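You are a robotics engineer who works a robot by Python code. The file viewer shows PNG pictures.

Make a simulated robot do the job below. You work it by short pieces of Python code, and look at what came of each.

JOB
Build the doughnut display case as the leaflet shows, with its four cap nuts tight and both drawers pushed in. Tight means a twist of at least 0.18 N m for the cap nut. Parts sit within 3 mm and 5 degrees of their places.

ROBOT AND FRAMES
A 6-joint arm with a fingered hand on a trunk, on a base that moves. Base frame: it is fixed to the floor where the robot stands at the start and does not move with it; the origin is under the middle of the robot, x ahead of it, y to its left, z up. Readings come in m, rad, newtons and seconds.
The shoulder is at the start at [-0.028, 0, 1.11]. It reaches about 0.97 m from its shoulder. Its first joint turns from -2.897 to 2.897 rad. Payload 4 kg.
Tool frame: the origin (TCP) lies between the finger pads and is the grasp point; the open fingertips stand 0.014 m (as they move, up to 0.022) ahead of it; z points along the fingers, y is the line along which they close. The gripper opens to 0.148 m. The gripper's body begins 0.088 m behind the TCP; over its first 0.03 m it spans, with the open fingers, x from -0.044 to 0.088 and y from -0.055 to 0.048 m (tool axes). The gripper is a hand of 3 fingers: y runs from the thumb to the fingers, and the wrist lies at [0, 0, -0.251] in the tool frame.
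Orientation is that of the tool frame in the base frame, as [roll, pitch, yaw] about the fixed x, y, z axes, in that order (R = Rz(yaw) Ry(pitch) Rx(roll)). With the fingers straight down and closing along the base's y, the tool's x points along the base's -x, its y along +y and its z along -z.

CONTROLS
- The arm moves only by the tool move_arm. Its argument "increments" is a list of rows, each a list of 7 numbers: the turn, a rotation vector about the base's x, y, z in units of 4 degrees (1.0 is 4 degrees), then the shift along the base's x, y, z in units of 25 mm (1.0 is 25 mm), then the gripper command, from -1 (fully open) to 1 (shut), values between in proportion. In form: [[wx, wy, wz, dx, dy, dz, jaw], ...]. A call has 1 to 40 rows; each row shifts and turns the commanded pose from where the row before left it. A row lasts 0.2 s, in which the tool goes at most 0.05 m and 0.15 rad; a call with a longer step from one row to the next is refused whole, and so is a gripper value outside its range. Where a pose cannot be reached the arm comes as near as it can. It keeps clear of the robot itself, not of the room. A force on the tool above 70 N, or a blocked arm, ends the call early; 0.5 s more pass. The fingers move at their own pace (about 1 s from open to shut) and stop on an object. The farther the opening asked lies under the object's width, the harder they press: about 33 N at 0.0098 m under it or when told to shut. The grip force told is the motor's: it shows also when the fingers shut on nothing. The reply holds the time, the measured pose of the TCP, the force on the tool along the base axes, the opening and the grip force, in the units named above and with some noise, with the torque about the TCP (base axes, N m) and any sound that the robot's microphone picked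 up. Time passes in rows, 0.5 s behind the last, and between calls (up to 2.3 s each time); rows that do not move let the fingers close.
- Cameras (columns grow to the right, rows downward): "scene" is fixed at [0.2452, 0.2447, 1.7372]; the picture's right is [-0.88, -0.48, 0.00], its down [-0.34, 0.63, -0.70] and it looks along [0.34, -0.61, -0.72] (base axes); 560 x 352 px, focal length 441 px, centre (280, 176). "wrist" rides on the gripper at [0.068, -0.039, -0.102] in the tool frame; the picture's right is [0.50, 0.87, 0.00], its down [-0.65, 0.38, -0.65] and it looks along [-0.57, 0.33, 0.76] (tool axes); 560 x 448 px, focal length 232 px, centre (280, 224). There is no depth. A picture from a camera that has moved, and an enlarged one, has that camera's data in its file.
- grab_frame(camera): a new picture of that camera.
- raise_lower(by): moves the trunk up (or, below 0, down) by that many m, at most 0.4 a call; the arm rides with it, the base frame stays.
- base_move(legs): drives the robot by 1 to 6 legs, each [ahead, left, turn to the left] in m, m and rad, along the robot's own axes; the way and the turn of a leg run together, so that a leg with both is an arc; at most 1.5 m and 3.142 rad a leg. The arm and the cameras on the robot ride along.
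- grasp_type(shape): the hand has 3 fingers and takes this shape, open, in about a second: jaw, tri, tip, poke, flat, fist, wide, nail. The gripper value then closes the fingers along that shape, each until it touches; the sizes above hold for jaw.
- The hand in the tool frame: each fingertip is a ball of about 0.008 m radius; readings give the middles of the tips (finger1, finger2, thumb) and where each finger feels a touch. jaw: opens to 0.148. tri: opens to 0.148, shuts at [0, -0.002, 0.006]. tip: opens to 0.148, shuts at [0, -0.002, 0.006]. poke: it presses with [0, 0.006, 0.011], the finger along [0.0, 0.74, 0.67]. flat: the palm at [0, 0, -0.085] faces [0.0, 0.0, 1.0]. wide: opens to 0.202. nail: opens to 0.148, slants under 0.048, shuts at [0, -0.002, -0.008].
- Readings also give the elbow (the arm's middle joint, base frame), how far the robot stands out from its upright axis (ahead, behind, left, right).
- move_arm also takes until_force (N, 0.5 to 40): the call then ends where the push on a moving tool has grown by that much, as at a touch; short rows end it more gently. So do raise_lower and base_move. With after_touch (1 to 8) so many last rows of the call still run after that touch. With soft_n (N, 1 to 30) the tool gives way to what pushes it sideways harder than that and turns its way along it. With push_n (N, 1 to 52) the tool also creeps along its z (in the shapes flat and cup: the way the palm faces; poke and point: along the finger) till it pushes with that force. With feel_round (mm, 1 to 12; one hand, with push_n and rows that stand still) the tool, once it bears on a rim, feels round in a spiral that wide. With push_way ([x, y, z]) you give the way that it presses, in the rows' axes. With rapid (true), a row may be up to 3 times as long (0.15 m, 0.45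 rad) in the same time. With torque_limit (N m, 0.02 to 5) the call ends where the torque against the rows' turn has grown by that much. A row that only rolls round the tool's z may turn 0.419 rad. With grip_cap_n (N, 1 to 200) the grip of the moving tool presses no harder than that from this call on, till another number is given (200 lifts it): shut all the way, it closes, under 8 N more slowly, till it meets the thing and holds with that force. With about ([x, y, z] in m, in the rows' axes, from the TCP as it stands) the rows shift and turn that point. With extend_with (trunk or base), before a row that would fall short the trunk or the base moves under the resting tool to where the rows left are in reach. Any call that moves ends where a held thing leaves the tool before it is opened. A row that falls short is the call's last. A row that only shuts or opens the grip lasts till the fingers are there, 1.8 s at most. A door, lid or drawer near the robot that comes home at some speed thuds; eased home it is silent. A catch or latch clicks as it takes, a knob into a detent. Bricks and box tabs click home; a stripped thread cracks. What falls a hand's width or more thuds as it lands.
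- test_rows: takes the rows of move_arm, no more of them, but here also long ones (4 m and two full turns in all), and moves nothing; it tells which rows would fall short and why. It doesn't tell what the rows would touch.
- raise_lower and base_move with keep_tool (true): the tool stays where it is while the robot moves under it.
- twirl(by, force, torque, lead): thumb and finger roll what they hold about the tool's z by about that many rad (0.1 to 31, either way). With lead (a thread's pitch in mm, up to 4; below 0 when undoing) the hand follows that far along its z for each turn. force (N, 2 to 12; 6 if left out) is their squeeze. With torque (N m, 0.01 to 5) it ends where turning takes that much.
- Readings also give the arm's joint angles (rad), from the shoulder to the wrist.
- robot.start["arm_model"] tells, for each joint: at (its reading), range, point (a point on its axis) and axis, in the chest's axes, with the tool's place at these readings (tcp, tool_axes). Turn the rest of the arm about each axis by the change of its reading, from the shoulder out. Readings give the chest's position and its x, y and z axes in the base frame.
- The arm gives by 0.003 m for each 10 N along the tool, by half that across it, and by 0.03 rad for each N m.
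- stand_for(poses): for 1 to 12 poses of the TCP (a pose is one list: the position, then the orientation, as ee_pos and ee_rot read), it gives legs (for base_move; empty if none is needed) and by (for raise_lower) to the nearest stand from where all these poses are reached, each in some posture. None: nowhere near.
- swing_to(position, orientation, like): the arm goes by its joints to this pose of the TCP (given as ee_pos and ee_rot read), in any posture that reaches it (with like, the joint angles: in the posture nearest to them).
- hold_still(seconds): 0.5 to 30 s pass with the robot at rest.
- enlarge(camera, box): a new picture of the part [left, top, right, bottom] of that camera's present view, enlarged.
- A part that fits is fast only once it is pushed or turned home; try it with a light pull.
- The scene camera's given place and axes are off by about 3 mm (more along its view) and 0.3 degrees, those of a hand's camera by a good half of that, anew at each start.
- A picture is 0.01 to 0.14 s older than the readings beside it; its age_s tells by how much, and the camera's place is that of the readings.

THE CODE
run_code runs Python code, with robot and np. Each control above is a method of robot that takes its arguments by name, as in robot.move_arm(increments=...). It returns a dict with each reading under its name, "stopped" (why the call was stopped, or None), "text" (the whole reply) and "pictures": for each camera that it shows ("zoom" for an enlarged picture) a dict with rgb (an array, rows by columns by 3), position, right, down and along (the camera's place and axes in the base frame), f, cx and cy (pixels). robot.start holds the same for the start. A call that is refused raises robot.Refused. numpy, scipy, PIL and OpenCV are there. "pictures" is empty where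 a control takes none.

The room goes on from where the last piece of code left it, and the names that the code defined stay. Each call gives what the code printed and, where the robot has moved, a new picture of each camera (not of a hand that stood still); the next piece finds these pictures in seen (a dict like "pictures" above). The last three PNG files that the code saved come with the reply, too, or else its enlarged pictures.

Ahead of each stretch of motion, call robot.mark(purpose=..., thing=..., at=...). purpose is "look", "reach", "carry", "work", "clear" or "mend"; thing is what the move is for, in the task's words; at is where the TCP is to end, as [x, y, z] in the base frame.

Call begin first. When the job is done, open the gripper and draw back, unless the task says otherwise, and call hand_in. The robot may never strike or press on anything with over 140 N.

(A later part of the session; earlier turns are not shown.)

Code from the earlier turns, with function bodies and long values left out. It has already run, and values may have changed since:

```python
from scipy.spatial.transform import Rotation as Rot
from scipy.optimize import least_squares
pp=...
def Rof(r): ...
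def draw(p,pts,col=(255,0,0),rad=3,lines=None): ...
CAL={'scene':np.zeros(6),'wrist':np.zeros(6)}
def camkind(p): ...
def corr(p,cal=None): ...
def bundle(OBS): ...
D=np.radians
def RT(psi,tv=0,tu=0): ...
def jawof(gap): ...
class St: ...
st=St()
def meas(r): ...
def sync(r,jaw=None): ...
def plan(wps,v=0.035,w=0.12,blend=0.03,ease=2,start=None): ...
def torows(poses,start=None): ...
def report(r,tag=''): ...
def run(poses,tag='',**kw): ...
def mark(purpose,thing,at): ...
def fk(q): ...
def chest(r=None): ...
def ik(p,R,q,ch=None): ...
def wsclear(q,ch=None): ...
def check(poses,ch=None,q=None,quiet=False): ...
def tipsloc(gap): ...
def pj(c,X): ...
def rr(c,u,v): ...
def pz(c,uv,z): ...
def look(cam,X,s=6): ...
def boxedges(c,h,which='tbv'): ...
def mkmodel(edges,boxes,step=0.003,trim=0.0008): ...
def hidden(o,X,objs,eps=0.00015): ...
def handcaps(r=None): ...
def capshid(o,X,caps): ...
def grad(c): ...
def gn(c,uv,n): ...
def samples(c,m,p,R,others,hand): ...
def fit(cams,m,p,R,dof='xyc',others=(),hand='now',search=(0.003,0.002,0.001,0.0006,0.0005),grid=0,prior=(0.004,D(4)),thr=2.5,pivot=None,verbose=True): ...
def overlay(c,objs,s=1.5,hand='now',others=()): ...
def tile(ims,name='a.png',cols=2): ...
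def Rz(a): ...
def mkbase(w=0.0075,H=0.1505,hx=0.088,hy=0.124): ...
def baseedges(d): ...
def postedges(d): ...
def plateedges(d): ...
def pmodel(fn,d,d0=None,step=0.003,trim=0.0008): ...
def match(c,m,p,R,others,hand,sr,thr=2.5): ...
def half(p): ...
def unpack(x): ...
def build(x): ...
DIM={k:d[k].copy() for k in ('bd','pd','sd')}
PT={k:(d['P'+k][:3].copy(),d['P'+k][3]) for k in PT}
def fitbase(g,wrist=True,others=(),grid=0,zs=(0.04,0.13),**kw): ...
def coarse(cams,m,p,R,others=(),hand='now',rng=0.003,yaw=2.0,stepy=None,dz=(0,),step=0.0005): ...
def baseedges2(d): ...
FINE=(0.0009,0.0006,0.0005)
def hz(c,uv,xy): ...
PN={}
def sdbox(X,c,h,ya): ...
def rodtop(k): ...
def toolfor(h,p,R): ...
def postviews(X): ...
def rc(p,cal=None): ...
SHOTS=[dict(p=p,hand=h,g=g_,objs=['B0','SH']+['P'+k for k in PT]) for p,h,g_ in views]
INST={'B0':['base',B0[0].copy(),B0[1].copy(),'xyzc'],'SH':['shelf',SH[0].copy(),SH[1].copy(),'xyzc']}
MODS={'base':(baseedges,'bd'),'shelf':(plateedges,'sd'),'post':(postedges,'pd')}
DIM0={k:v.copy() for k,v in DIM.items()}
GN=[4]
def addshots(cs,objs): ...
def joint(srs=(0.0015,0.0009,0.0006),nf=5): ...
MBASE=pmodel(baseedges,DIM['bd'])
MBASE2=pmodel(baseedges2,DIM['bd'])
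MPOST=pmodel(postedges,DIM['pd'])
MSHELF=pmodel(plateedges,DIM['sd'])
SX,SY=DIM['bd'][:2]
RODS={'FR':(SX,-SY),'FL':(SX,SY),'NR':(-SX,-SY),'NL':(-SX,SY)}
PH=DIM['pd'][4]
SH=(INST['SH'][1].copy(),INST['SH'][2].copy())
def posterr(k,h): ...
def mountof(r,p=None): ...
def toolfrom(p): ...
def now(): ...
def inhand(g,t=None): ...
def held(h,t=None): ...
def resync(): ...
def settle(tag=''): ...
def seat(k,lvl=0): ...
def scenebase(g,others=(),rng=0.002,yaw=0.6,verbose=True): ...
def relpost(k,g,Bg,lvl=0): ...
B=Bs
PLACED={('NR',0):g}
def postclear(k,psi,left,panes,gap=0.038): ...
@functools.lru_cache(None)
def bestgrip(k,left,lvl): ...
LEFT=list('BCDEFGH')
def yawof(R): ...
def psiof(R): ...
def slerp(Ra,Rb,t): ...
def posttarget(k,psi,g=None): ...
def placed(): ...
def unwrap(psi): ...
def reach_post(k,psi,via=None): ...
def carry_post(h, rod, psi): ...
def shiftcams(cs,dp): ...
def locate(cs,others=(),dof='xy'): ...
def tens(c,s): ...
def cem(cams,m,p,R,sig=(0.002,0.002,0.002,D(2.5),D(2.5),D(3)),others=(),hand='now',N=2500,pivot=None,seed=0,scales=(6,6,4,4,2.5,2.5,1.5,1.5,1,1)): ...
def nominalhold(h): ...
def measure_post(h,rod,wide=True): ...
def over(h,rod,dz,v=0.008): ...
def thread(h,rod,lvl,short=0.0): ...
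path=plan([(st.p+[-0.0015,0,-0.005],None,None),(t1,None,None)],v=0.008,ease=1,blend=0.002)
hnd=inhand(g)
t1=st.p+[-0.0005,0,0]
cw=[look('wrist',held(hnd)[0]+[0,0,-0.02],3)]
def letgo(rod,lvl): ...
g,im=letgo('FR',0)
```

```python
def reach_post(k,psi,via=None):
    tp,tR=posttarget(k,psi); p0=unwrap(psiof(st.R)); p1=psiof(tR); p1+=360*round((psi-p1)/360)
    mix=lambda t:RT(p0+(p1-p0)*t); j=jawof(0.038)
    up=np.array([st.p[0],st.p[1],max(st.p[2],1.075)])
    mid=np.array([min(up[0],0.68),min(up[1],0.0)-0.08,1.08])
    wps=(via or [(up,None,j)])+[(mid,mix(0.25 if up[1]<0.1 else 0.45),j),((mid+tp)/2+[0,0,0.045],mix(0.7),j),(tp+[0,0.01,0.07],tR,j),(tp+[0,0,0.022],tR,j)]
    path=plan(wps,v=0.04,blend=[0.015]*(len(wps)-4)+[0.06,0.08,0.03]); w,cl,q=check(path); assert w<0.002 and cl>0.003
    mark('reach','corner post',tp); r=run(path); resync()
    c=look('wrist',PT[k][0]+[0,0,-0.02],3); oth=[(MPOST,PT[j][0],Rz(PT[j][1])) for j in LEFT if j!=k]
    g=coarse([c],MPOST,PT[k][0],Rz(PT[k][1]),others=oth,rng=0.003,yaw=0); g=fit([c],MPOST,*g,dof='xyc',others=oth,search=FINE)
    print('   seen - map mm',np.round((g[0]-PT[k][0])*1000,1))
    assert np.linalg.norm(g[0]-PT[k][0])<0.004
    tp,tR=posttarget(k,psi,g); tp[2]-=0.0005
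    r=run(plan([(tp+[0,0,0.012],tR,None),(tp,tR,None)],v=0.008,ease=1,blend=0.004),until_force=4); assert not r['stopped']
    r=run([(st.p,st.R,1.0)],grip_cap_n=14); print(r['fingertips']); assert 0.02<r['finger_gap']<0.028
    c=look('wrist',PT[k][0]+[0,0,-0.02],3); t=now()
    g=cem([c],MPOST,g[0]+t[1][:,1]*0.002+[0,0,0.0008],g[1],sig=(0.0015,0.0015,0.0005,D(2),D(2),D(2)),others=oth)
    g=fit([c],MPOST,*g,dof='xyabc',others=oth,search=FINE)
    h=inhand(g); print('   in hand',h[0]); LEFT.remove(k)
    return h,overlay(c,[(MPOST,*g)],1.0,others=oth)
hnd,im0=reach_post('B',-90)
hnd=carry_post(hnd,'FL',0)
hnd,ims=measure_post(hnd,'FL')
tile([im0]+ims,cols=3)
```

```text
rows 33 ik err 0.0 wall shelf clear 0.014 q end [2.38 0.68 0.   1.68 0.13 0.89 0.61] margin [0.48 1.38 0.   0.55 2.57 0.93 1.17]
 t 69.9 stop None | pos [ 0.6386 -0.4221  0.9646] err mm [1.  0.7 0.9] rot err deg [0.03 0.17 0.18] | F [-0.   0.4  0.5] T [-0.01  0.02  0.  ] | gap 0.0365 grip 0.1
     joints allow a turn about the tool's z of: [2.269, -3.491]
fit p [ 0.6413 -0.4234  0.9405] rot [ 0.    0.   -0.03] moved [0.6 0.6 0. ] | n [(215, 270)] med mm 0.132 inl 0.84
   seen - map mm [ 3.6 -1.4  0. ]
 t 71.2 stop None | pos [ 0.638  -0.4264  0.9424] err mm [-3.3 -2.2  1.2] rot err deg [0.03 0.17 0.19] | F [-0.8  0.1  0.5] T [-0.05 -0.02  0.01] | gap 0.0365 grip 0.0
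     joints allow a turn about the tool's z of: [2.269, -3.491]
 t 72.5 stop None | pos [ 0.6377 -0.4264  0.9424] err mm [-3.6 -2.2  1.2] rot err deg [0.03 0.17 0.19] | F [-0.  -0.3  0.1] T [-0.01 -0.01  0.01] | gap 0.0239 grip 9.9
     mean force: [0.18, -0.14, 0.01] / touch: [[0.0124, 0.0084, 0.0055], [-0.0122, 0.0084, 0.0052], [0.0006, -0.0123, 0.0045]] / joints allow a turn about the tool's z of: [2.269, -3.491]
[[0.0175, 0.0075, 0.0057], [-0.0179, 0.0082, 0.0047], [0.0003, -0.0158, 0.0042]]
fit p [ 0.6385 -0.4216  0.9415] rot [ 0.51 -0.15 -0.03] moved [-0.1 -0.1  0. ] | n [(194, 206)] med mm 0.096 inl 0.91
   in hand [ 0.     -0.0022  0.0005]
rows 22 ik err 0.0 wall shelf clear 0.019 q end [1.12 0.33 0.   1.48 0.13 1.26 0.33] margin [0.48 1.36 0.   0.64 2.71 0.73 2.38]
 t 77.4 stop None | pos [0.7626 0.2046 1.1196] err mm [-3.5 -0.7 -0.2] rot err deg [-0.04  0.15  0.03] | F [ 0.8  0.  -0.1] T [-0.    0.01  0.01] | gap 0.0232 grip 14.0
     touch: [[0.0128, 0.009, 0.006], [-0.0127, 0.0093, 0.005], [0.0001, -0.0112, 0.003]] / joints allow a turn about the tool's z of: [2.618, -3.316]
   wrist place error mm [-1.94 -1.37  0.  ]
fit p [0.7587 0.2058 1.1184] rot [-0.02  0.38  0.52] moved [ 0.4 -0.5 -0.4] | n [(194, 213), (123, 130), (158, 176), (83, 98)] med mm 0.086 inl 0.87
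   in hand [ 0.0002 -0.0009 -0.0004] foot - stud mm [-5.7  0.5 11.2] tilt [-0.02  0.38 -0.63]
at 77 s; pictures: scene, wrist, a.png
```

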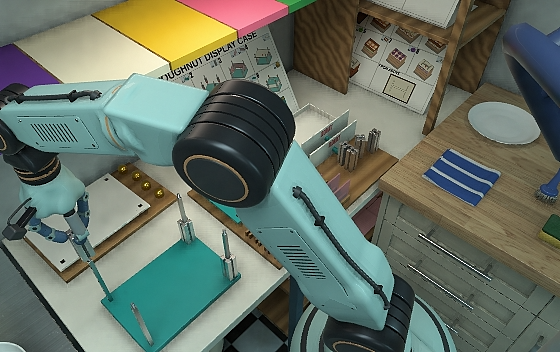

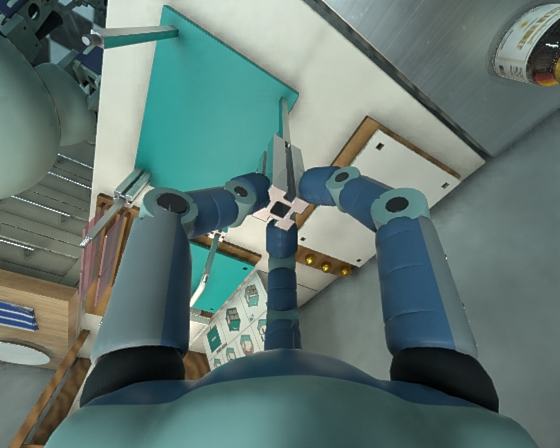

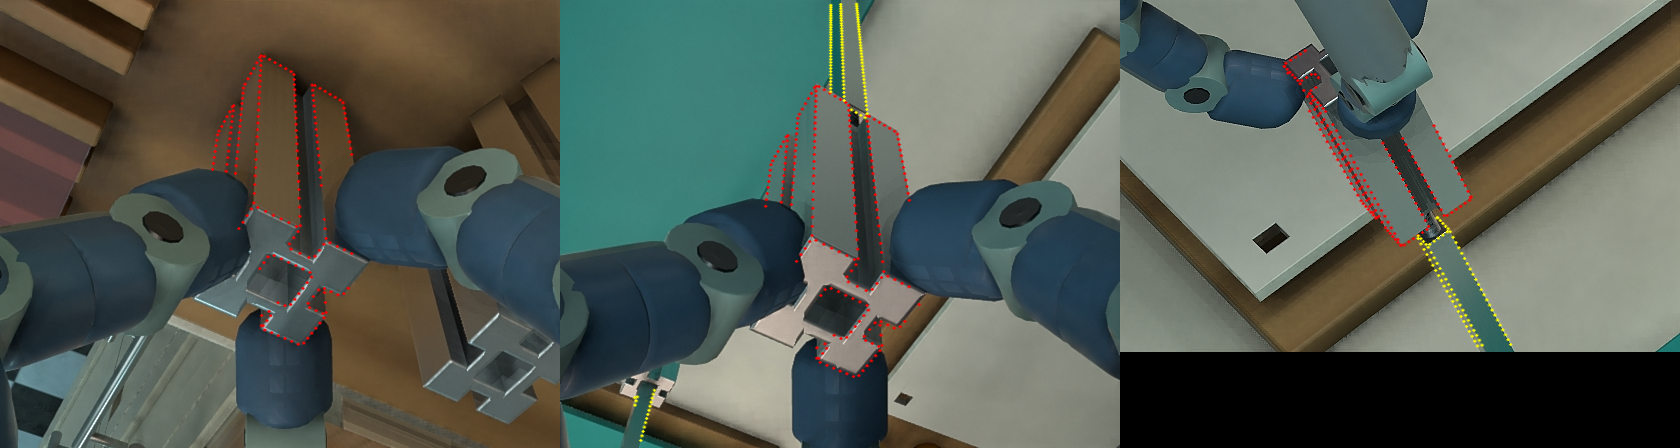

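```python
def thread(h,rod,lvl):
    t0,tR=toolfor(h,rodtop(rod)+[0,0,PH+0.001],B[1]); t1,_=toolfor(h,seat(rod,lvl),B[1]); t1[2]=max(t1[2]-0.002,0.9505)
    path=plan([(t0,tR,None),(t0+[0,0,-0.02],tR,None)],v=0.004,ease=1,blend=0.001)
    p2=plan([(t1,tR,None)],v=0.005,ease=1,start=path[-1])
    w,cl,q=check(path+p2,quiet=True); assert cl>0.003,cl
    r=run(path,until_force=4)
    if r['stopped']: return r
    r=run(p2,until_force=6,soft_n=2); g=held(h); print('   post above seat mm',np.round((g[0]-seat(rod,lvl))*1000,1)); return r
def footerr(h,rod):
    g=held(h,(st.p,st.R)); return np.linalg.norm((g[0]+g[1]@[0,0,-PH]-rodtop(rod))[:2])
r=over(hnd,'FL',0.004)
hnd,ims=measure_post(hnd,'FL',False)
if footerr(hnd,'FL')<0.0025:
    r=thread(hnd,'FL',0)
    if not r['stopped']:
        g,im=letgo('FL',0); ims.append(im)
tile(ims,cols=3)
```

```text
t 78.4 stop None | pos [0.7678 0.2038 1.1125] err mm [ 3.  -1.3  1.7] rot err deg [ 0.31  0.06 -0.13] | F [-0.3  0.1 -0.1] T [-0.   -0.02 -0.02] | gap 0.0227 grip 14.0
     touch: [[0.0119, 0.0088, 0.0062], [-0.0119, 0.0092, 0.0044], [-0.0001, -0.0112, 0.0035]] / joints allow a turn about the tool's z of: [2.618, -3.316]
   wrist place error mm [-2.37 -0.38  0.  ]
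fit p [0.7652 0.2045 1.1113] rot [ 0.26 -0.82  1.15] moved [-0.  -0.2 -0.9] | n [(200, 207), (122, 123), (156, 171), (88, 98)] med mm 0.086 inl 0.9
   in hand [ 0.0001 -0.0009  0.0005] foot - stud mm [ 2.3  -0.44  4.16] tilt [ 0.27 -0.82  0.  ]
 t 80.3 stop None | pos [0.7676 0.2042 1.0902] err mm [ 2.7 -1.   1.5] rot err deg [-0.29 -0.22  0.01] | F [-1.4  1.3 -0.2] T [0.02 0.04 0.02] | gap 0.0225 grip 14.1
     touch: [[0.0123, 0.0084, 0.006], [-0.0114, 0.0084, 0.0048], [0.0007, -0.0114, 0.0033]] / joints allow a turn about the tool's z of: [2.618, -3.316]
 t 86.4 stop None | pos [0.7686 0.2045 0.9523] err mm [ 3.7 -0.7  1.8] rot err deg [-0.29 -0.22  0.01] | F [ 0.6  0.3 -0.6] T [-0.01 -0.07 -0.01] | gap 0.0239 grip 14.5
     touch: [[0.0115, 0.0089, 0.0057], [-0.0118, 0.008, 0.0055], [-0.0003, -0.0104, 0.0032]] / joints allow a turn about the tool's z of: [2.618, -3.316]
   post above seat mm [3.  0.3 7.5]
 t 87.3 stop None | pos [0.7684 0.2044 0.9523] err mm [ 0.5 -1.   0.1] rot err deg [-0.13 -0.03  0.1 ] | F [-0.4  0.2 -1.5] T [ 0.02  0.01 -0.01] | gap 0.0249 grip 1.5
     mean force: [0.03, -0.05, -0.88] / touch: [[0.0118, 0.0076, 0.0066], [-0.0117, 0.0084, 0.0045], [0.0, -0.0121, 0.0022]] / joints allow a turn about the tool's z of: [2.618, -3.316]
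 t 88.6 stop None | pos [0.7669 0.2042 0.953 ] err mm [-1.  -1.2  0.8] rot err deg [-0.13 -0.03  0.1 ] | F [0.3 0.6 0.5] T [-0.    0.01  0.01] | gap 0.0332 grip 0.1
     mean force: [0.89, -0.24, -0.6] / joints allow a turn about the tool's z of: [2.618, -3.316]
fit p [0.7644 0.2071 0.9442] rot [0.   0.   1.25] moved [-0.  -0.1  0. ] | n [(205, 216), (50, 60)] med mm 0.08 inl 0.91
   post yaw rel. base 0.11 offset [0.0005 0.0019]
at 89 s; pictures: scene, wrist, a.png
```

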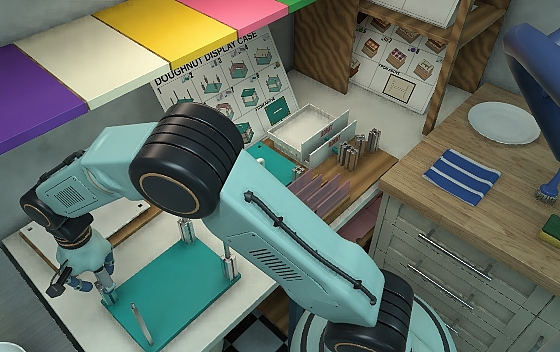

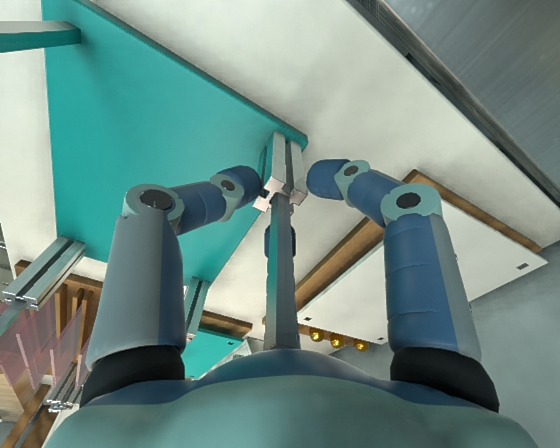

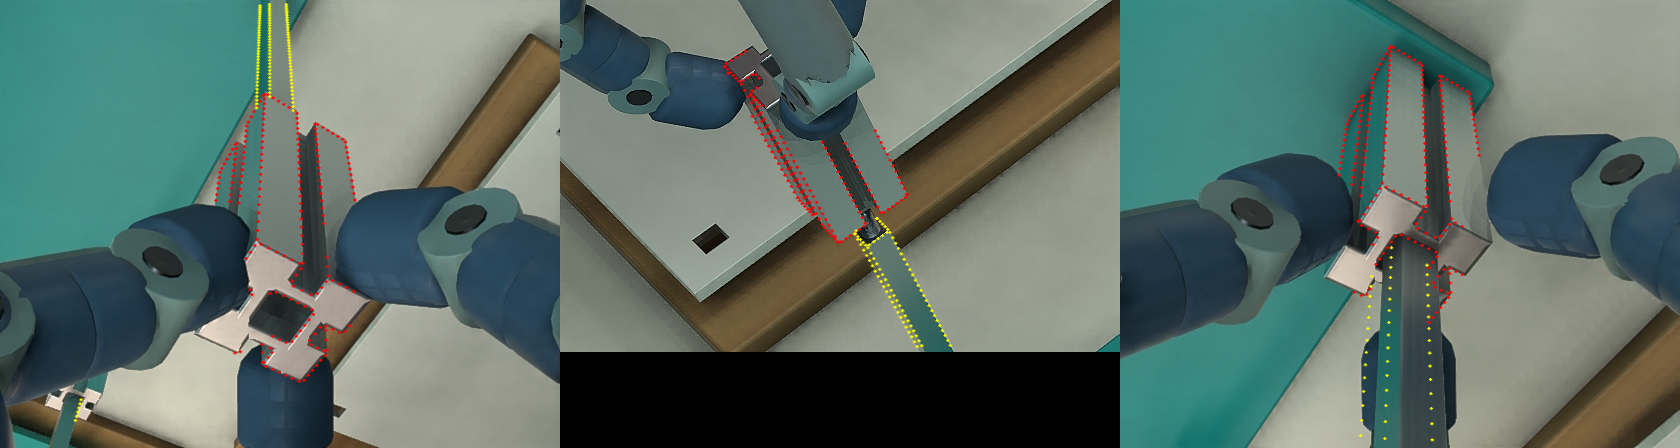

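```python
def reach_post(k,psi,via=None):
    tp,tR=posttarget(k,psi); p0=unwrap(psiof(st.R)); p1=psiof(tR); p1+=360*round((psi-p1)/360)
    mix=lambda t:RT(p0+(p1-p0)*t); j=jawof(0.038)
    up=np.array([st.p[0],st.p[1],max(st.p[2],1.075)])
    mid=np.array([min(up[0],0.68),min(up[1],0.0)-0.08,1.08])
    wps=(via or [(up,None,j)])+[(mid,mix(0.25 if up[1]<0.1 else 0.45),j),((mid+tp)/2+[0,0,0.045],mix(0.7),j),(tp+[0,0.01,0.07],tR,j),(tp+[0,0,0.022],tR,j)]
    path=plan(wps,v=0.04,w=0.14,blend=[0.015]*(len(wps)-4)+[0.06,0.08,0.03]); w,cl,q=check(path); assert w<0.002 and cl>0.003
    mark('reach','corner post',tp); r=run(path)
    return grip_post(k,psi)
def grip_post(k,psi):
    t=now(); c=look('wrist',PT[k][0]+[0,0,-0.02],3); oth=[(MPOST,PT[j][0],Rz(PT[j][1])) for j in LEFT if j!=k]
    g=coarse([c],MPOST,PT[k][0],Rz(PT[k][1]),others=oth,rng=0.004,yaw=0); g=fit([c],MPOST,*g,dof='xyc',others=oth,search=FINE)
    dp=PT[k][0]-g[0]; print('   map - seen mm',np.round(dp*1000,1)); assert np.linalg.norm(dp)<0.005
    st.p,st.R=t[0]+dp,t[1]; g=(PT[k][0],g[1])
    tp,tR=posttarget(k,psi,g); tp[2]-=0.001
    r=run(plan([(tp+[0,0,0.012],tR,None),(tp,tR,None)],v=0.008,ease=1,blend=0.004),until_force=4); assert not r['stopped']
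    r=run([(st.p,st.R,1.0)],grip_cap_n=14); print(r['fingertips']); assert 0.02<r['finger_gap']<0.028
    c=look('wrist',PT[k][0]+[0,0,-0.02],3); t=now()
    g=cem([c],MPOST,np.r_[t[0][:2],g[0][2]+0.0008],g[1],sig=(0.002,0.002,0.0005,D(2),D(2),D(2)),others=oth)
    g=fit([c],MPOST,*g,dof='xyabc',others=oth,search=FINE)
    h=inhand(g); print('   in hand',h[0]); LEFT.remove(k)
    return h,overlay(c,[(MPOST,*g)],1.0,others=oth)
hnd,im0=reach_post('G',-180)
hnd=carry_post(hnd,'NL',-90)
hnd,ims=measure_post(hnd,'NL')
tile([im0]+ims,cols=3)
```

```text
rows 30 ik err 0.0 wall shelf clear 0.011 q end [2.53 1.02 0.   1.07 0.09 1.18 2.08] margin [0.33 1.04 0.   0.55 2.69 0.78 0.92]
 t 95.1 stop None | pos [ 0.6382 -0.576   0.9655] err mm [1.7 1.2 1.8] rot err deg [ 0.17 -0.03  0.39] | F [-0.2 -0.4  0. ] T [ 0.01  0.02 -0.01] | gap 0.0372 grip 0.0
     joints allow a turn about the tool's z of: [0.873, -5.061]
fit p [ 0.6392 -0.58    0.9411] rot [ 0.    0.   -0.04] moved [-0.1  0.2  0. ] | n [(242, 271)] med mm 0.106 inl 0.81
   map - seen mm [-1.9  2.8  0. ]
 t 96.6 stop None | pos [ 0.6373 -0.581   0.9392] err mm [ 0.8 -3.7 -1.5] rot err deg [ 0.17 -0.03 -0.33] | F [-0.  -0.2  0.7] T [0.01 0.03 0.02] | gap 0.0372 grip 0.1
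     joints allow a turn about the tool's z of: [0.873, -5.061]
 t 97.9 stop None | pos [ 0.6373 -0.5811  0.939 ] err mm [ 0.8 -3.8 -1.7] rot err deg [ 0.06 -0.03 -0.33] | F [ 0.6  0.2 -0.3] T [0. 0. 0.] | gap 0.0251 grip 9.2
     mean force: [0.1, -0.02, 0.37] / touch: [[0.0103, 0.007, 0.005], [-0.0127, 0.0092, 0.0058], [-0.0005, -0.0126, 0.0045]] / joints allow a turn about the tool's z of: [0.873, -5.061]
[[0.0166, 0.0068, 0.0047], [-0.0185, 0.0094, 0.0054], [-0.0003, -0.0164, 0.0048]]
fit p [ 0.64   -0.5802  0.9417] rot [-0.85 -1.23  3.71] moved [-0.2  0.3  0. ] | n [(177, 218)] med mm 0.07 inl 0.92
   in hand [-0.0009 -0.003  -0.0036]
rows 25 ik err 0.0 wall shelf clear 0.096 q end [0.98 0.01 0.   1.92 0.12 1.16 2.1 ] margin [0.33 1.03 0.   0.46 2.71 0.7  0.9 ]
 t 103.3 stop None | pos [0.6229 0.1958 1.1126] err mm [ 1.9 -3.5 -3.1] rot err deg [ 0.17 -0.1  -0.32] | F [-0.1  0.8 -0.7] T [-0.02  0.03 -0.04] | gap 0.0251 grip 14.1
     touch: [[0.0105, 0.0084, 0.0053], [-0.0116, 0.0094, 0.0047], [-0.0001, -0.0108, 0.0035]] / joints allow a turn about the tool's z of: [0.873, -5.061]
   wrist place error mm [-2.55  0.97  0.  ]
fit p [0.6199 0.1991 1.1155] rot [-0.32  1.78  1.97] moved [ 0.  -0.   0.2] | n [(168, 216), (79, 102), (215, 241), (105, 116)] med mm 0.108 inl 0.84
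   in hand [-0.0002 -0.0023 -0.0043] foot - stud mm [-2.52 -3.7   8.36] tilt [-0.33  1.77  0.83]
at 103 s; pictures: scene, wrist, a.png
```

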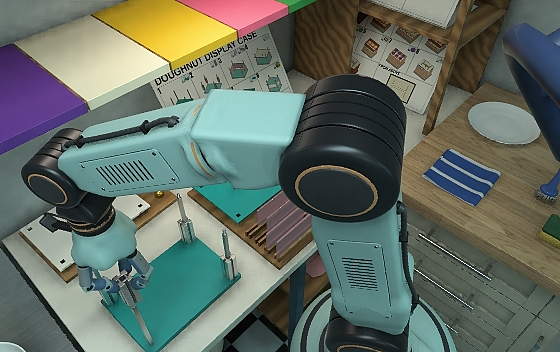

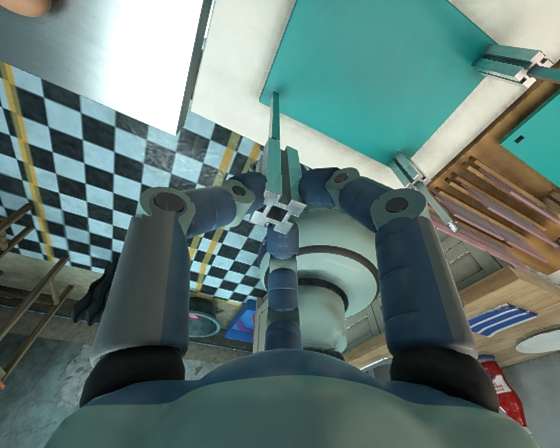

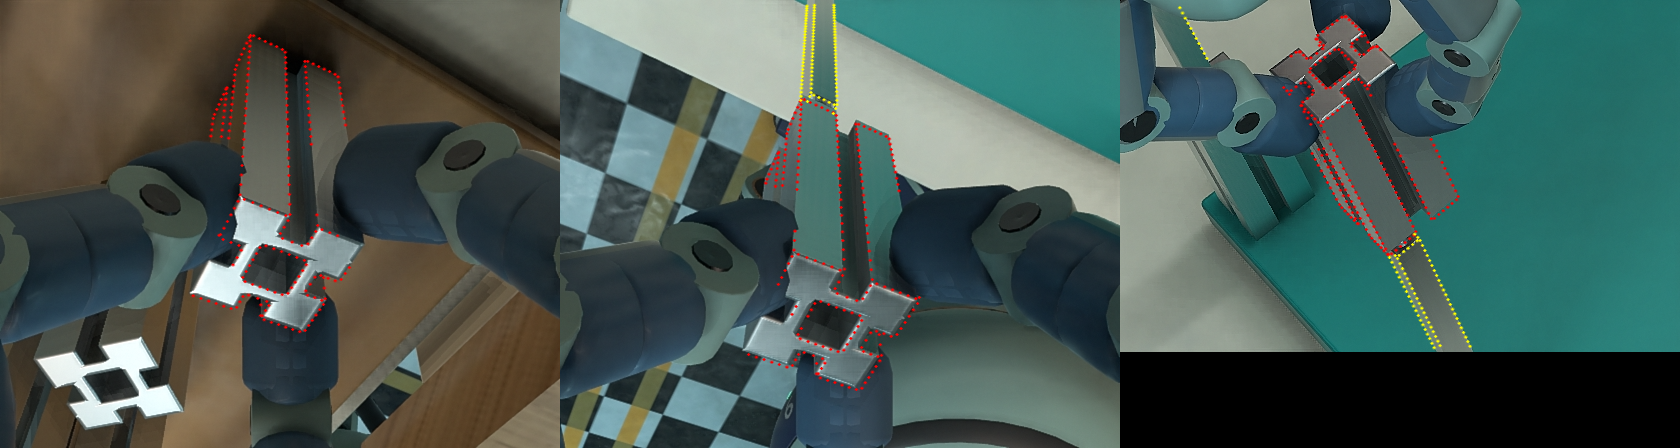

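```python
g=held(hnd,(st.p,st.R))
cs=postviews(g[0])+[look('wrist',B[0]+B[1]@[*RODS[k],z],3.5) for k,z in (('FR',0.07),('NR',0.06),('NL',0.02))]+[look('scene',B[0]+B[1]@[*RODS[k],0.06],5) for k in ('FR','NR')]
INST['hG']=['post',g[0].copy(),g[1].copy(),'xyzabc']
for k in ('FR','NR'): INST['s'+k]=['post',seat(k),PLACED[(k,0)][1].copy(),'xyzc']
addshots(cs,['B1','hG','sFR','sNR'])
old=CAL['wrist'].copy()
ob,cams=joint(srs=(0.0035,0.002,0.001,0.0006),nf=4)
def refresh():
    global MBASE,MBASE2,MPOST,MSHELF,SX,SY,RODS,PH,B,SH
    MBASE=pmodel(baseedges,DIM['bd']); MBASE2=pmodel(baseedges2,DIM['bd']); MPOST=pmodel(postedges,DIM['pd']); MSHELF=pmodel(plateedges,DIM['sd'])
    SX,SY=DIM['bd'][:2]; RODS={'FR':(SX,-SY),'FL':(SX,SY),'NR':(-SX,-SY),'NL':(-SX,SY)}; PH=DIM['pd'][4]
    B=(INST['B1'][1].copy(),INST['B1'][2].copy()); SH=(INST['SH'][1].copy(),INST['SH'][2].copy())
    for k in LEFT: PT[k]=(INST['P'+k][1].copy(),Rot.from_matrix(INST['P'+k][2]).as_rotvec()[2])
tile([overlay(c,[ob['hG'],ob['B1'],ob['sFR'],ob['sNR']],1.0) for c in [cams[-9],cams[-5],cams[-4]]],cols=3)
```

```text
0.0035 9809 0.514
0.002 9450 0.42
0.001 9033 0.338
0.0006 8840 0.312
cs [-1.86  1.14  0.57  5.97  4.56  4.61]
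cw [-1.98 -1.05 -1.12 -0.64  1.31  0.98]
bd [ 71.83 107.84   7.78 151.13]
pd [11.95  2.68  7.36  4.67 69.54]
sd [ 89.18 124.98   5.52  71.9  107.91   4.77]
n1 [ 0.05  0.06  0.06 -0.09  0.17 -0.39]
n2 [-0.06 -0.    0.11 -0.35 -1.04  0.17]
n3 [ 0.26 -0.13 -0.31  0.55  0.38  0.12]
n4 [ 0.03 -0.18  0.28  0.49  0.05  0.09]
n5 [-0.09 -0.14  0.27 -0.49  0.66  0.31]
n6 [-0.26  0.36 -0.45 -0.16 -0.12 -0.24]
B0 [0.7419 0.0956 0.8742] [ 0.    0.   -0.22]
SH [0.9946 0.1269 0.8918] [0.   0.   3.63]
PA [ 0.5835 -0.423   0.9393] [ 0.    0.   -0.52]
PB [ 0.6384 -0.4229  0.9396] [ 0.    0.   -0.06]
PC [ 0.6689 -0.3982  0.9396] [ 0.    0.   17.74]
PD [ 0.6384 -0.4749  0.9395] [ 0.    0.   -0.22]
PE [ 0.6669 -0.478   0.9412] [  0.     0.   -19.97]
PF [ 0.6537 -0.5319  0.9404] [ 0.    0.   45.01]
PG [ 0.6382 -0.5785  0.94  ] [ 0.    0.   -0.12]
PH [ 0.6954 -0.3194  0.9395] [0.   0.   4.12]
B1 [0.695  0.0955 0.8739] [0.   0.   1.16]
hA [ 0.6234 -0.0121  1.1274] [-0.83 -0.64  1.88]
hG [0.6181 0.199  1.118 ] [0.07 2.39 1.3 ]
sFR [ 0.769 -0.01   0.944] [0.   0.   0.64]
sNR [ 0.6243 -0.0129  0.9449] [0.   0.   1.15]
at 103 s; pictures: a.png
```

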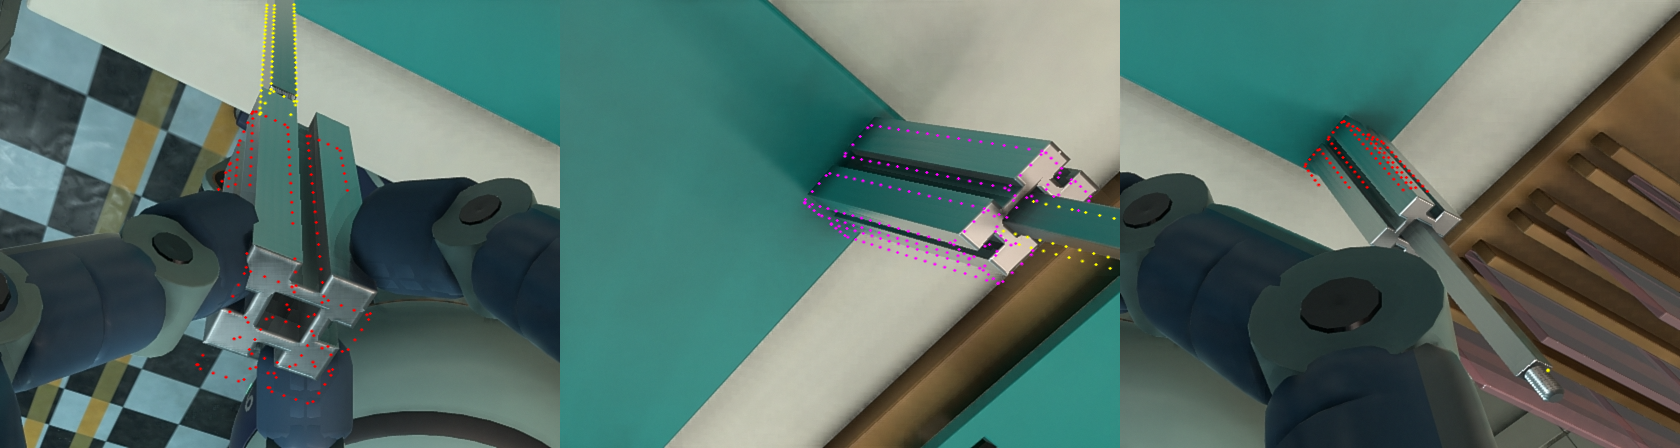

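```python
NOISE={g_:np.zeros(6) for g_ in range(1,GN[0]+1)}
CAL['wrist']=old.copy(); CAL['scene']=np.array([-1.71,0.27,-0.12,5.03,4.47,4.39])/1000
NOISE[6][:3]=rc(SHOTS[-9]['p'])['R'].T@np.array([-0.00255,0.00097,0])
INST['hG'][1],INST['hG'][2]=held(hnd,(st.p,st.R)); INST['B1'][1],INST['B1'][2]=B[0].copy(),B[1].copy()
for k in ('FR','NR'): INST['s'+k][1]=seat(k)
def joint(srs=(0.0015,0.0009,0.0006),nf=5,quiet=False):
    for sr in srs:
        x0=dict(cs=CAL['scene'].copy(),cw=CAL['wrist'].copy(),**{k:v.copy() for k,v in DIM.items()})
        for g_ in range(1,GN[0]+1): x0['n%d'%g_]=NOISE.get(g_,np.zeros(6)).copy()
        for k,v in INST.items(): x0[k]=np.zeros(len(v[3]))
        keys=list(x0); sz=np.cumsum([0]+[len(x0[k]) for k in keys]); X0=np.concatenate([x0[k] for k in keys])
        un=lambda x:{k:x[sz[i]:sz[i+1]] for i,k in enumerate(keys)}
        def build(x):
            d=un(x); ms={n:pmodel(fn,d[k],DIM0[k],0.004) for n,(fn,k) in MODS.items()}; ob={}
            for k,(mn,p,R,dof) in INST.items():
                f=np.zeros(6); f[['xyzabc'.index(a) for a in dof]]=d[k]; ob[k]=(ms[mn],p+f[:3],Rot.from_rotvec(f[3:]).as_matrix()@R)
            return d,ob,[rc(s['p'],{'scene':d['cs'],'wrist':d['cw']+(d['n%d'%s['g']] if s['g'] else 0)}) for s in SHOTS]
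        d,ob,cams=build(X0); M=[]
        for ci,(c,s) in enumerate(zip(cams,SHOTS)):
            for k in s['objs']:
                mm=match(c,*ob[k],[ob[j] for j in s['objs'] if j!=k],s['hand'],sr,4)
                if mm is not None and len(mm[0])>5: M.append((ci,k,*mm))
        def f(x):
            d,ob,cams=build(x)
            r_=np.concatenate([((pj(cams[ci],ob[k][0]['pts'][i]@ob[k][2].T+ob[k][1])-t)*n).sum(1)/np.maximum(0.5,0.00012/s_) for ci,k,i,t,n,s_ in M])
            r_=np.sign(r_)*np.sqrt(2*np.log1p(r_**2/2))*0.4
            pr=[d['cs'][:3]/0.003,d['cs'][3:]/0.005,d['cw'][:3]/0.0016,d['cw'][3:]/0.003]+[d['n%d'%g_]/[.001,.001,.001,.0015,.0015,.0015] for g_ in range(1,GN[0]+1)]+[(x-X0)[12:]/0.02]
            return np.concatenate([r_]+pr)
        s=least_squares(f,X0,x_scale=0.001,max_nfev=nf); d,ob,cams=build(s.x)
        CAL['scene'],CAL['wrist']=d['cs'].copy(),d['cw'].copy()
        for k in DIM: DIM[k]=d[k].copy()
        for g_ in range(1,GN[0]+1): NOISE[g_]=d['n%d'%g_].copy()
        for k in INST: INST[k][1],INST[k][2]=ob[k][1],ob[k][2]
        print(sr,len(s.fun),round(float(np.sqrt(np.mean(s.fun**2))),3))
    for k in keys:
        if k not in INST: print(k,np.round(d[k]*1000,2))
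    for k,v in INST.items(): print(k,v[1],np.round(np.degrees(Rot.from_matrix(v[2]).as_rotvec()),2))
    return ob,cams
ob,cams=joint(srs=(0.002,0.0012,0.0008,0.0006),nf=6)
tile([overlay(c,[ob['hG'],ob['B1'],ob['sFR'],ob['sNR']],1.0) for c in [cams[-9],cams[-5],cams[-4]]],cols=3)
```

```text
0.002 9570 0.404
0.0012 9386 0.327
0.0008 9318 0.309
0.0006 9272 0.301
cs [-1.62  1.39  0.4   6.38  3.6   3.98]
cw [-1.77 -0.22 -0.63 -0.74  0.89  0.27]
bd [ 71.87 107.83   7.76 151.06]
pd [11.96  2.67  7.38  4.6  69.6 ]
sd [ 89.22 124.96   5.54  71.91 107.88   4.77]
n1 [-0.03  0.2   0.37  0.09  0.1  -0.68]
n2 [-0.2   0.06 -0.17 -0.22 -0.77 -0.2 ]
n3 [-0.14 -0.5  -0.87  0.57  0.51  0.16]
n4 [ 0.32 -0.01  0.79  0.29 -0.04 -0.07]
n5 [-0.12 -0.71  0.11 -1.19  1.83  0.23]
n6 [-0.52  0.89 -0.47  0.28 -1.42  0.61]
B0 [0.7421 0.0962 0.8745] [ 0.    0.   -0.16]
SH [0.9948 0.1278 0.8922] [0.   0.   3.69]
PA [ 0.5843 -0.4225  0.9397] [ 0.   0.  -0.5]
PB [ 0.6391 -0.4223  0.94  ] [0.   0.   0.04]
PC [ 0.6696 -0.3976  0.94  ] [ 0.    0.   17.91]
PD [ 0.6392 -0.4744  0.9398] [ 0.    0.   -0.12]
PE [ 0.6682 -0.4782  0.9408] [  0.     0.   -19.95]
PF [ 0.6547 -0.5315  0.9408] [ 0.    0.   45.09]
PG [ 0.6393 -0.5783  0.94  ] [ 0.   0.  -0.1]
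PH [ 0.6959 -0.3186  0.94  ] [0.   0.   4.01]
B1 [0.6952 0.0961 0.8743] [0.   0.   1.22]
hA [ 0.6236 -0.0117  1.1277] [-0.81 -0.72  2.  ]
hG [0.6202 0.199  1.1154] [-0.16  1.02  1.47]
sFR [ 0.7696 -0.0096  0.9442] [0.   0.   0.52]
sNR [ 0.6251 -0.0127  0.9443] [0.   0.   1.19]
at 103 s; pictures: a.png
```

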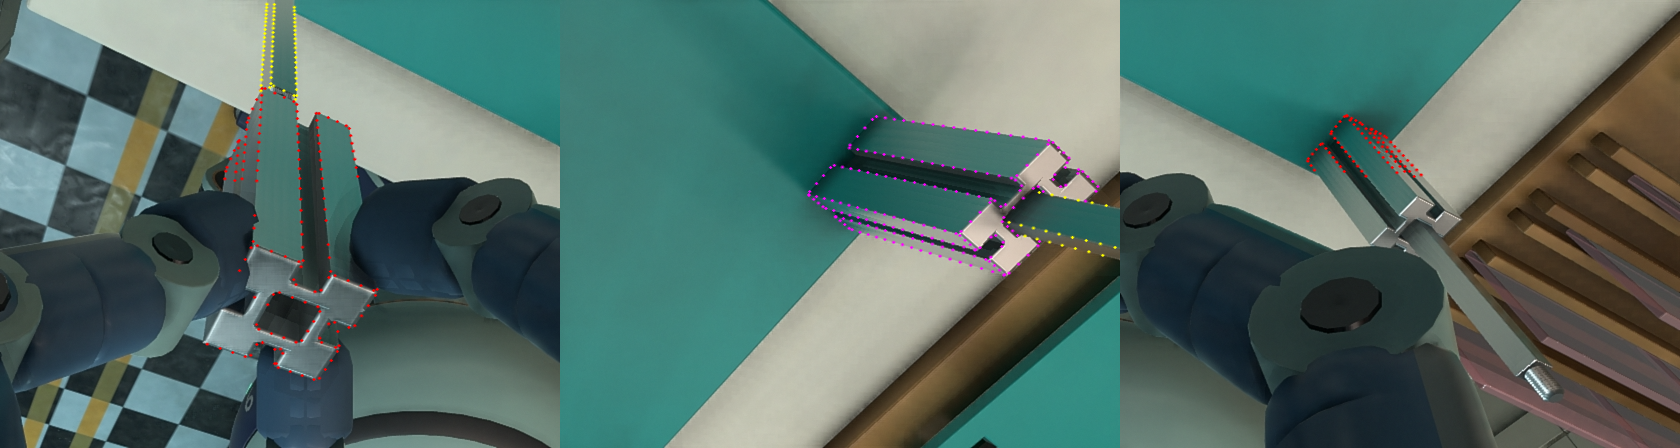

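```python
refresh()
hnd,ims=measure_post(hnd,'NL')
def finish_post(h,rod,lvl):
    r=over(h,rod,0.004)
    h,ims=measure_post(h,rod,False)
    if footerr(h,rod)<0.0025:
        r=thread(h,rod,lvl)
        if not r['stopped']:
            g,im=letgo(rod,lvl); ims.append(im)
    tile(ims,cols=3); return h
hnd=finish_post(hnd,'NL',0)
```

```text
wrist place error mm [-0.69  0.56  0.  ]
fit p [0.6204 0.1991 1.1149] rot [-0.29  1.13  1.81] moved [-0.  -0.   0.1] | n [(196, 218), (100, 106), (219, 237), (113, 113)] med mm 0.098 inl 0.93
   in hand [-0.0015 -0.0027 -0.0036] foot - stud mm [-2.   -3.59  7.99] tilt [-0.3   1.13  0.59]
 t 104.2 stop None | pos [0.6225 0.1981 1.109 ] err mm [ 0.2 -1.5  1.7] rot err deg [-0.25 -0.01 -0.16] | F [-0.4  0.6 -1. ] T [-0.    0.01  0.02] | gap 0.0236 grip 14.3
     touch: [[0.0119, 0.0078, 0.005], [-0.0116, 0.0099, 0.005], [0.0002, -0.0111, 0.0048]] / joints allow a turn about the tool's z of: [0.873, -5.061]
   wrist place error mm [-0.61  1.29  0.  ]
fit p [0.6201 0.2022 1.1113] rot [-1.25 -0.16  0.51] moved [-0.4  0.1 -1. ] | n [(195, 212), (91, 105), (148, 234), (46, 117)] med mm 0.102 inl 0.83
   in hand [-0.0019 -0.0027 -0.0026] foot - stud mm [-0.67 -1.64  4.44] tilt [-1.25 -0.17 -0.71]
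 t 105.9 stop None | pos [0.6231 0.1976 1.0863] err mm [ 0.4 -1.9  1. ] rot err deg [-0.22 -0.14 -0.09] | F [-0.8 -0.7 -0.8] T [ 0.02  0.03 -0.01] | gap 0.0245 grip 13.7
     touch: [[0.0123, 0.0077, 0.0049], [-0.0126, 0.01, 0.0045], [0.0004, -0.0108, 0.0045]] / joints allow a turn about the tool's z of: [0.873, -5.061]
 t 108.1 stop stopped in row 9: the force on the tool changed by as much as was asked; the commanded pose now lies on the row's line, as far along as the tool got | pos [0.6227 0.1977 1.053 ] err mm [  0.   -1.8 102.5] rot err deg [-0.22 -0.14 -0.04] | F [-2.1 -0.4 -2.3] T [-0.04 -0.02  0.04] | gap 0.0257 grip 13.7
     touch: [[0.0116, 0.0071, 0.0049], [-0.0116, 0.0082, 0.0058], [0.0004, -0.0139, 0.0041]] / joints allow a turn about the tool's z of: [0.873, -5.061] / stopped in row 9: the force on the tool changed by as much as was asked; the commanded pose now lies on the row's line, as far along as the tool got
   post above seat mm [ -0.1   0.1 112.5]
at 108 s; pictures: scene, wrist, a.png
```

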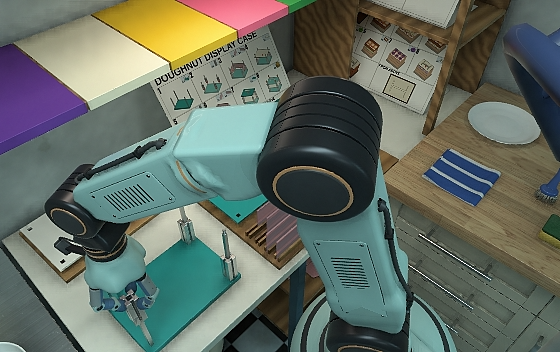

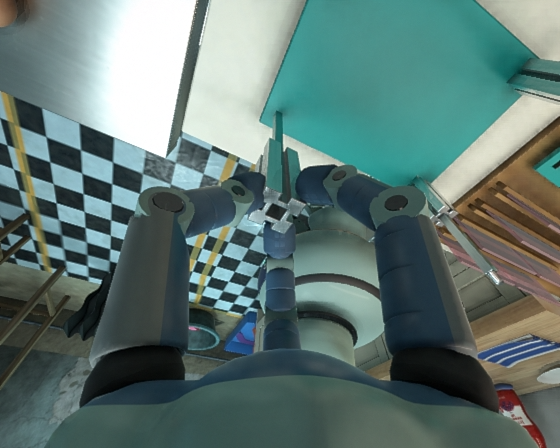

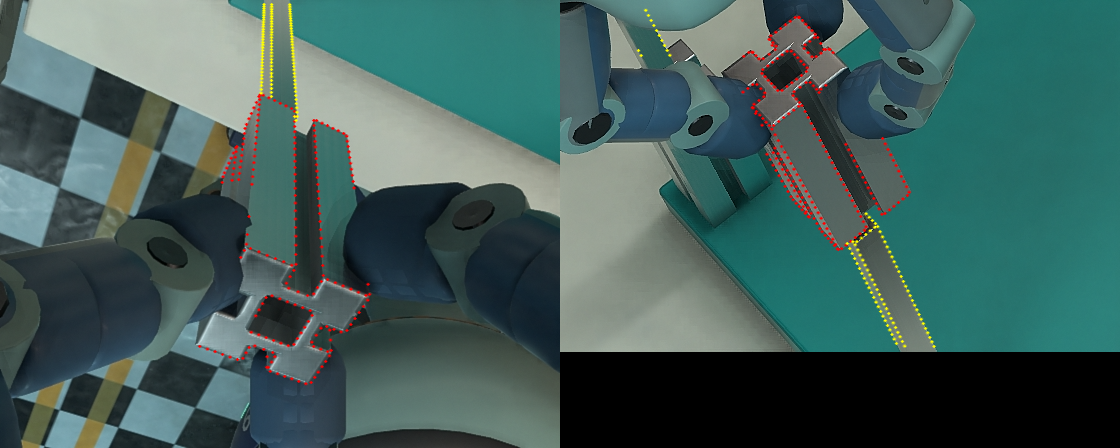

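```python
Bs,cs=scenebase(B,placed()+[(MPOST,*held(hnd))])
hnd,ims=measure_post(hnd,'NL'); tile(ims)
```

```text
fit p [0.6952 0.0961 0.8743] rot [0.   0.   1.29] moved [0.  0.1 0. ] | n [(81, 82), (94, 95), (105, 106)] med mm 0.09 inl 0.94
   wrist place error mm [ 0.09 -0.8   0.  ]
fit p [0.6217 0.2027 1.0564] rot [-0.08  0.93 -1.75] moved [ 0.   0.1 -0.1] | n [(199, 206), (107, 107), (219, 234), (194, 211)] med mm 0.091 inl 0.91
   in hand [-0.0012 -0.0038 -0.0026] foot - stud mm [ -0.42   0.28 -50.51] tilt [-0.09  0.93 -2.97]
at 108 s; pictures: a.png
```

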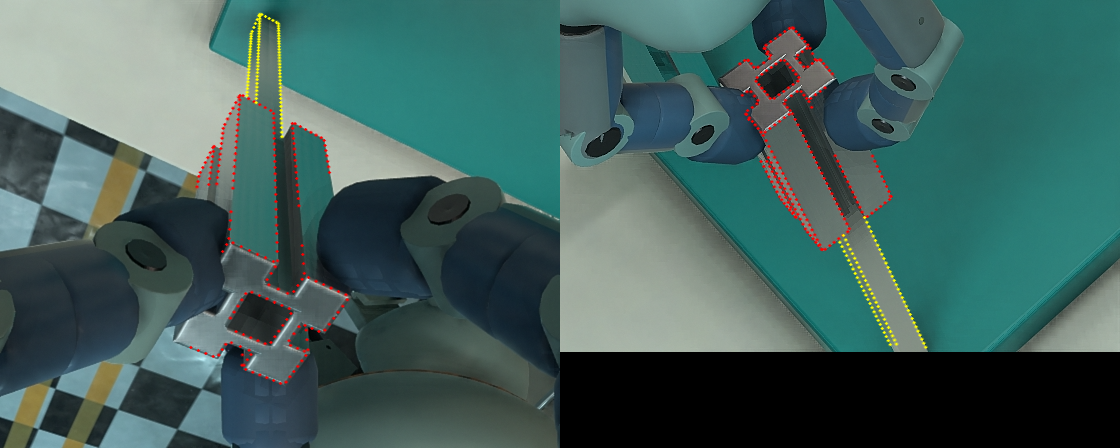

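```python
def goon(h,rod,lvl):
    g=held(h,(st.p,st.R)); t1,tR=toolfor(h,seat(rod,lvl),B[1]); t0=t1.copy(); t0[2]=st.p[2]-0.006; t1[2]=max(t1[2]-0.002,0.9505)
    path=plan([(t0,tR,None),(t1,tR,None)],v=0.005,ease=1,blend=0.001)
    r=run(path,until_force=6,soft_n=2); g=held(h); print('   post above seat mm',np.round((g[0]-seat(rod,lvl))*1000,1)); return r
r=goon(hnd,'NL',0)
if not r['stopped']:
    g,im=letgo('NL',0); tile([im])
```

```text
t 112.8 stop None | pos [0.623  0.1985 0.9518] err mm [ 0.7 -0.   1.3] rot err deg [ 0.2   0.12 -0.07] | F [-2.7  0.8  1.5] T [-0.01  0.01  0.  ] | gap 0.0257 grip 13.6
     touch: [[0.011, 0.0076, 0.0045], [-0.0136, 0.0086, 0.0052], [0.0005, -0.0137, 0.0026]] / joints allow a turn about the tool's z of: [0.873, -4.887]
   post above seat mm [ 0.   1.1 10.4]
 t 113.7 stop None | pos [0.6226 0.1985 0.9516] err mm [ 0.3 -1.1 -0. ] rot err deg [0.04 0.08 0.04] | F [-2.4 -1.3 -0.3] T [-0.04 -0.    0.06] | gap 0.026 grip 1.6
     mean force: [-2.56, 1.1, 0.4] / touch: [[0.0114, 0.0085, 0.0051], [-0.0119, 0.0086, 0.0048], [-0.0002, -0.015, 0.0008]] / joints allow a turn about the tool's z of: [0.873, -4.887]
 t 114.6 stop None | pos [0.6237 0.198  0.9526] err mm [ 1.4 -1.6  1. ] rot err deg [ 0.1   0.08 -0.08] | F [0.2 0.4 0.1] T [0.   0.   0.02] | gap 0.0323 grip 0.0
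     mean force: [-1.11, 0.08, 0.34] / joints allow a turn about the tool's z of: [0.873, -4.887]
fit p [0.6218 0.2017 0.9438] rot [0.  0.  2.6] moved [-0.2 -0.2  0. ] | n [(176, 184), (51, 55)] med mm 0.096 inl 0.91
   post yaw rel. base 1.38 offset [ 0.0008 -0.0007]
at 115 s; pictures: scene, wrist, a.png
```

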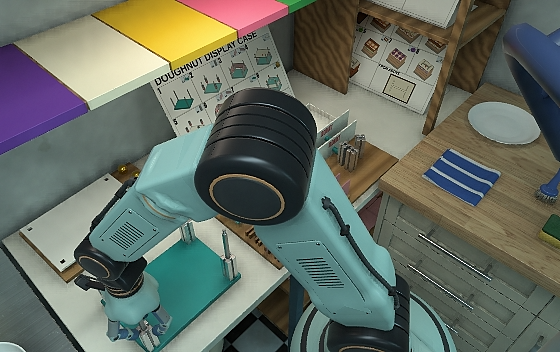

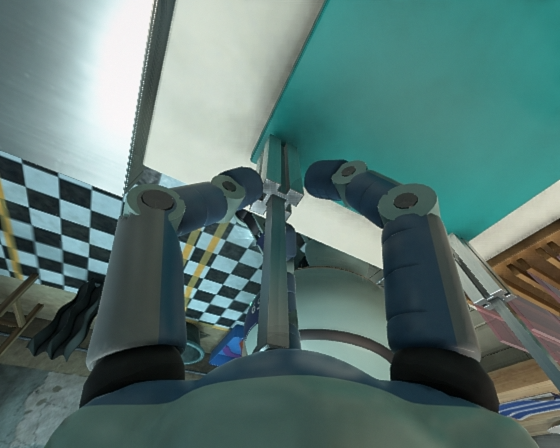

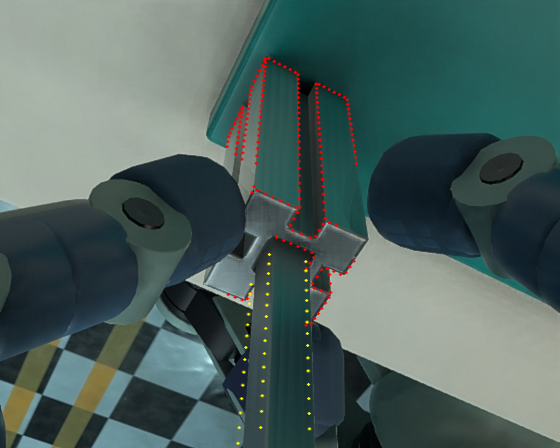

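```python
for k,(a,b) in pp.items():
    A=pz(rc(a[0]),a[1],0.9395);Bq=pz(rc(b[0]),b[1],0.9395); dd=A-Bq; PN[k]=((A+Bq)/2,np.linalg.norm(dd),np.arctan2(dd[1],dd[0])-np.pi/2); print(k,PN[k][0],round(PN[k][1],4),round(np.degrees(PN[k][2]),2))
def paneedges(d):
    L,H,t=d; return boxedges([0,0,-H/2],[t/2,L/2,H/2]),[([0,0,-H/2],[t/2,L/2,H/2])]
PANEH=0.0692
MS_=pmodel(paneedges,[0.1266,PANEH,0.003]); ML_=pmodel(paneedges,[0.1984,PANEH,0.003])
def pm(k): return ML_ if k[0]=='L' else MS_
RACK=list(PN)
PGAP=0.022
def panetarget(k,psi,g=None):
    c,ya=(PN[k][0],PN[k][2]) if g is None else (g[0],D(yawof(g[1]))); R=RT(psi+np.degrees(ya))
    return np.array([*(c+R[:,1]*0.0036)[:2],0.9395-0.004]),R
def reach_pane(k,psi,via=None):
    tp,tR=panetarget(k,psi); p0=unwrap(psiof(st.R)); mix=lambda t:RT(p0+(psi-p0)*t); j=jawof(PGAP)
    up=np.array([st.p[0],st.p[1],max(st.p[2],1.075)])
    mid=np.array([min(up[0],0.68),min(up[1],0.0)-0.05,1.08])
    wps=(via or [(up,None,None)])+[(mid,mix(0.45 if up[1]<0.1 else 0.6),j),(tp+[0,0.005,0.08],tR,j),(tp+[0,0,0.028],tR,j)]
    path=plan(wps,v=0.04,w=0.14,blend=[0.015]*(len(wps)-3)+[0.05,0.03]); w,cl,q=check(path); assert w<0.002 and cl>0.003
    mark('reach','pane',tp); r=run(path)
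    return see_pane(k)
def see_pane(k):
    g=(PN[k][0],Rz(PN[k][2])); t=now(); cs=[look('wrist',g[0]+g[1]@[0,s*PN[k][1]*0.33,-0.015],2.5) for s in (-1,1)]
    oth=[(pm(j),PN[j][0],Rz(PN[j][2])) for j in RACK if j!=k]
    g=coarse(cs,pm(k),*g,others=oth,rng=0.003,yaw=0); g=fit(cs,pm(k),*g,dof='xyc',others=oth,search=FINE)
    dp=PN[k][0]-g[0]; print('   map - seen mm',np.round(dp*1000,1))
    return t,g,dp,[overlay(c,[(pm(k),*g)],1.0,others=oth) for c in cs]
t,g,dp,ims=reach_pane('S4l',0)
Bs,cs=scenebase(B,placed())
gs=fit([cs[3]],MPOST,*PLACED[('NL',0)],dof='xyzc',others=[(MBASE,*B)],search=(0.002,)+FINE)
tile(ims+[overlay(cs[3],[(MPOST,seat('NL'),B[1]),(MBASE,*Bs)],1.0)],cols=3); print(st.r['fingertips'])
```

```text
L1 [ 0.674  -0.2477  0.9395] 0.1983 -0.04
L2 [ 0.6422 -0.2479  0.9395] 0.1978 -0.05
S3r [ 0.6102 -0.3174  0.9395] 0.1265 -0.02
S4r [ 0.5782 -0.3173  0.9395] 0.1264 -0.13
S3l [ 0.61   -0.1776  0.9395] 0.1267 0.11
S4l [ 0.5782 -0.1777  0.9395] 0.1267 -0.02
rows 18 ik err 0.0 wall shelf clear 0.128 q end [ 2.03  0.21  0.    2.37  0.22  0.63 -0.71] margin [0.83 1.39 0.   0.19 2.64 1.   0.97]
 t 118.6 stop None | pos [ 0.5853 -0.1803  0.9626] err mm [ 3.5 -2.6 -0.9] rot err deg [-0.17 -0.32 -0.03] | F [ 0.4 -0.3  0.4] T [-0.01  0.01  0.  ] | gap 0.0231 grip 0.2
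     joints allow a turn about the tool's z of: [3.665, -2.269]
fit p [ 0.5777 -0.1777  0.9395] rot [0.   0.   0.14] moved [-0. -0.  0.] | n [(40, 68), (102, 122)] med mm 0.133 inl 0.87
   map - seen mm [0.5 0.  0. ]
fit p [0.6952 0.0962 0.8743] rot [0.   0.   1.25] moved [0.  0.1 0. ] | n [(167, 178), (141, 143), (122, 127), (129, 130)] med mm 0.106 inl 0.9
fit p [0.6218 0.202  0.942 ] rot [0.   0.   2.75] moved [-0.1  0.3 -1.8] | n [(247, 249)] med mm 0.114 inl 0.91
[[0.0161, 0.0095, 0.0055], [-0.0169, 0.0105, 0.0069], [0.0001, -0.0194, 0.0058]]
at 119 s; pictures: scene, wrist, a.png
```

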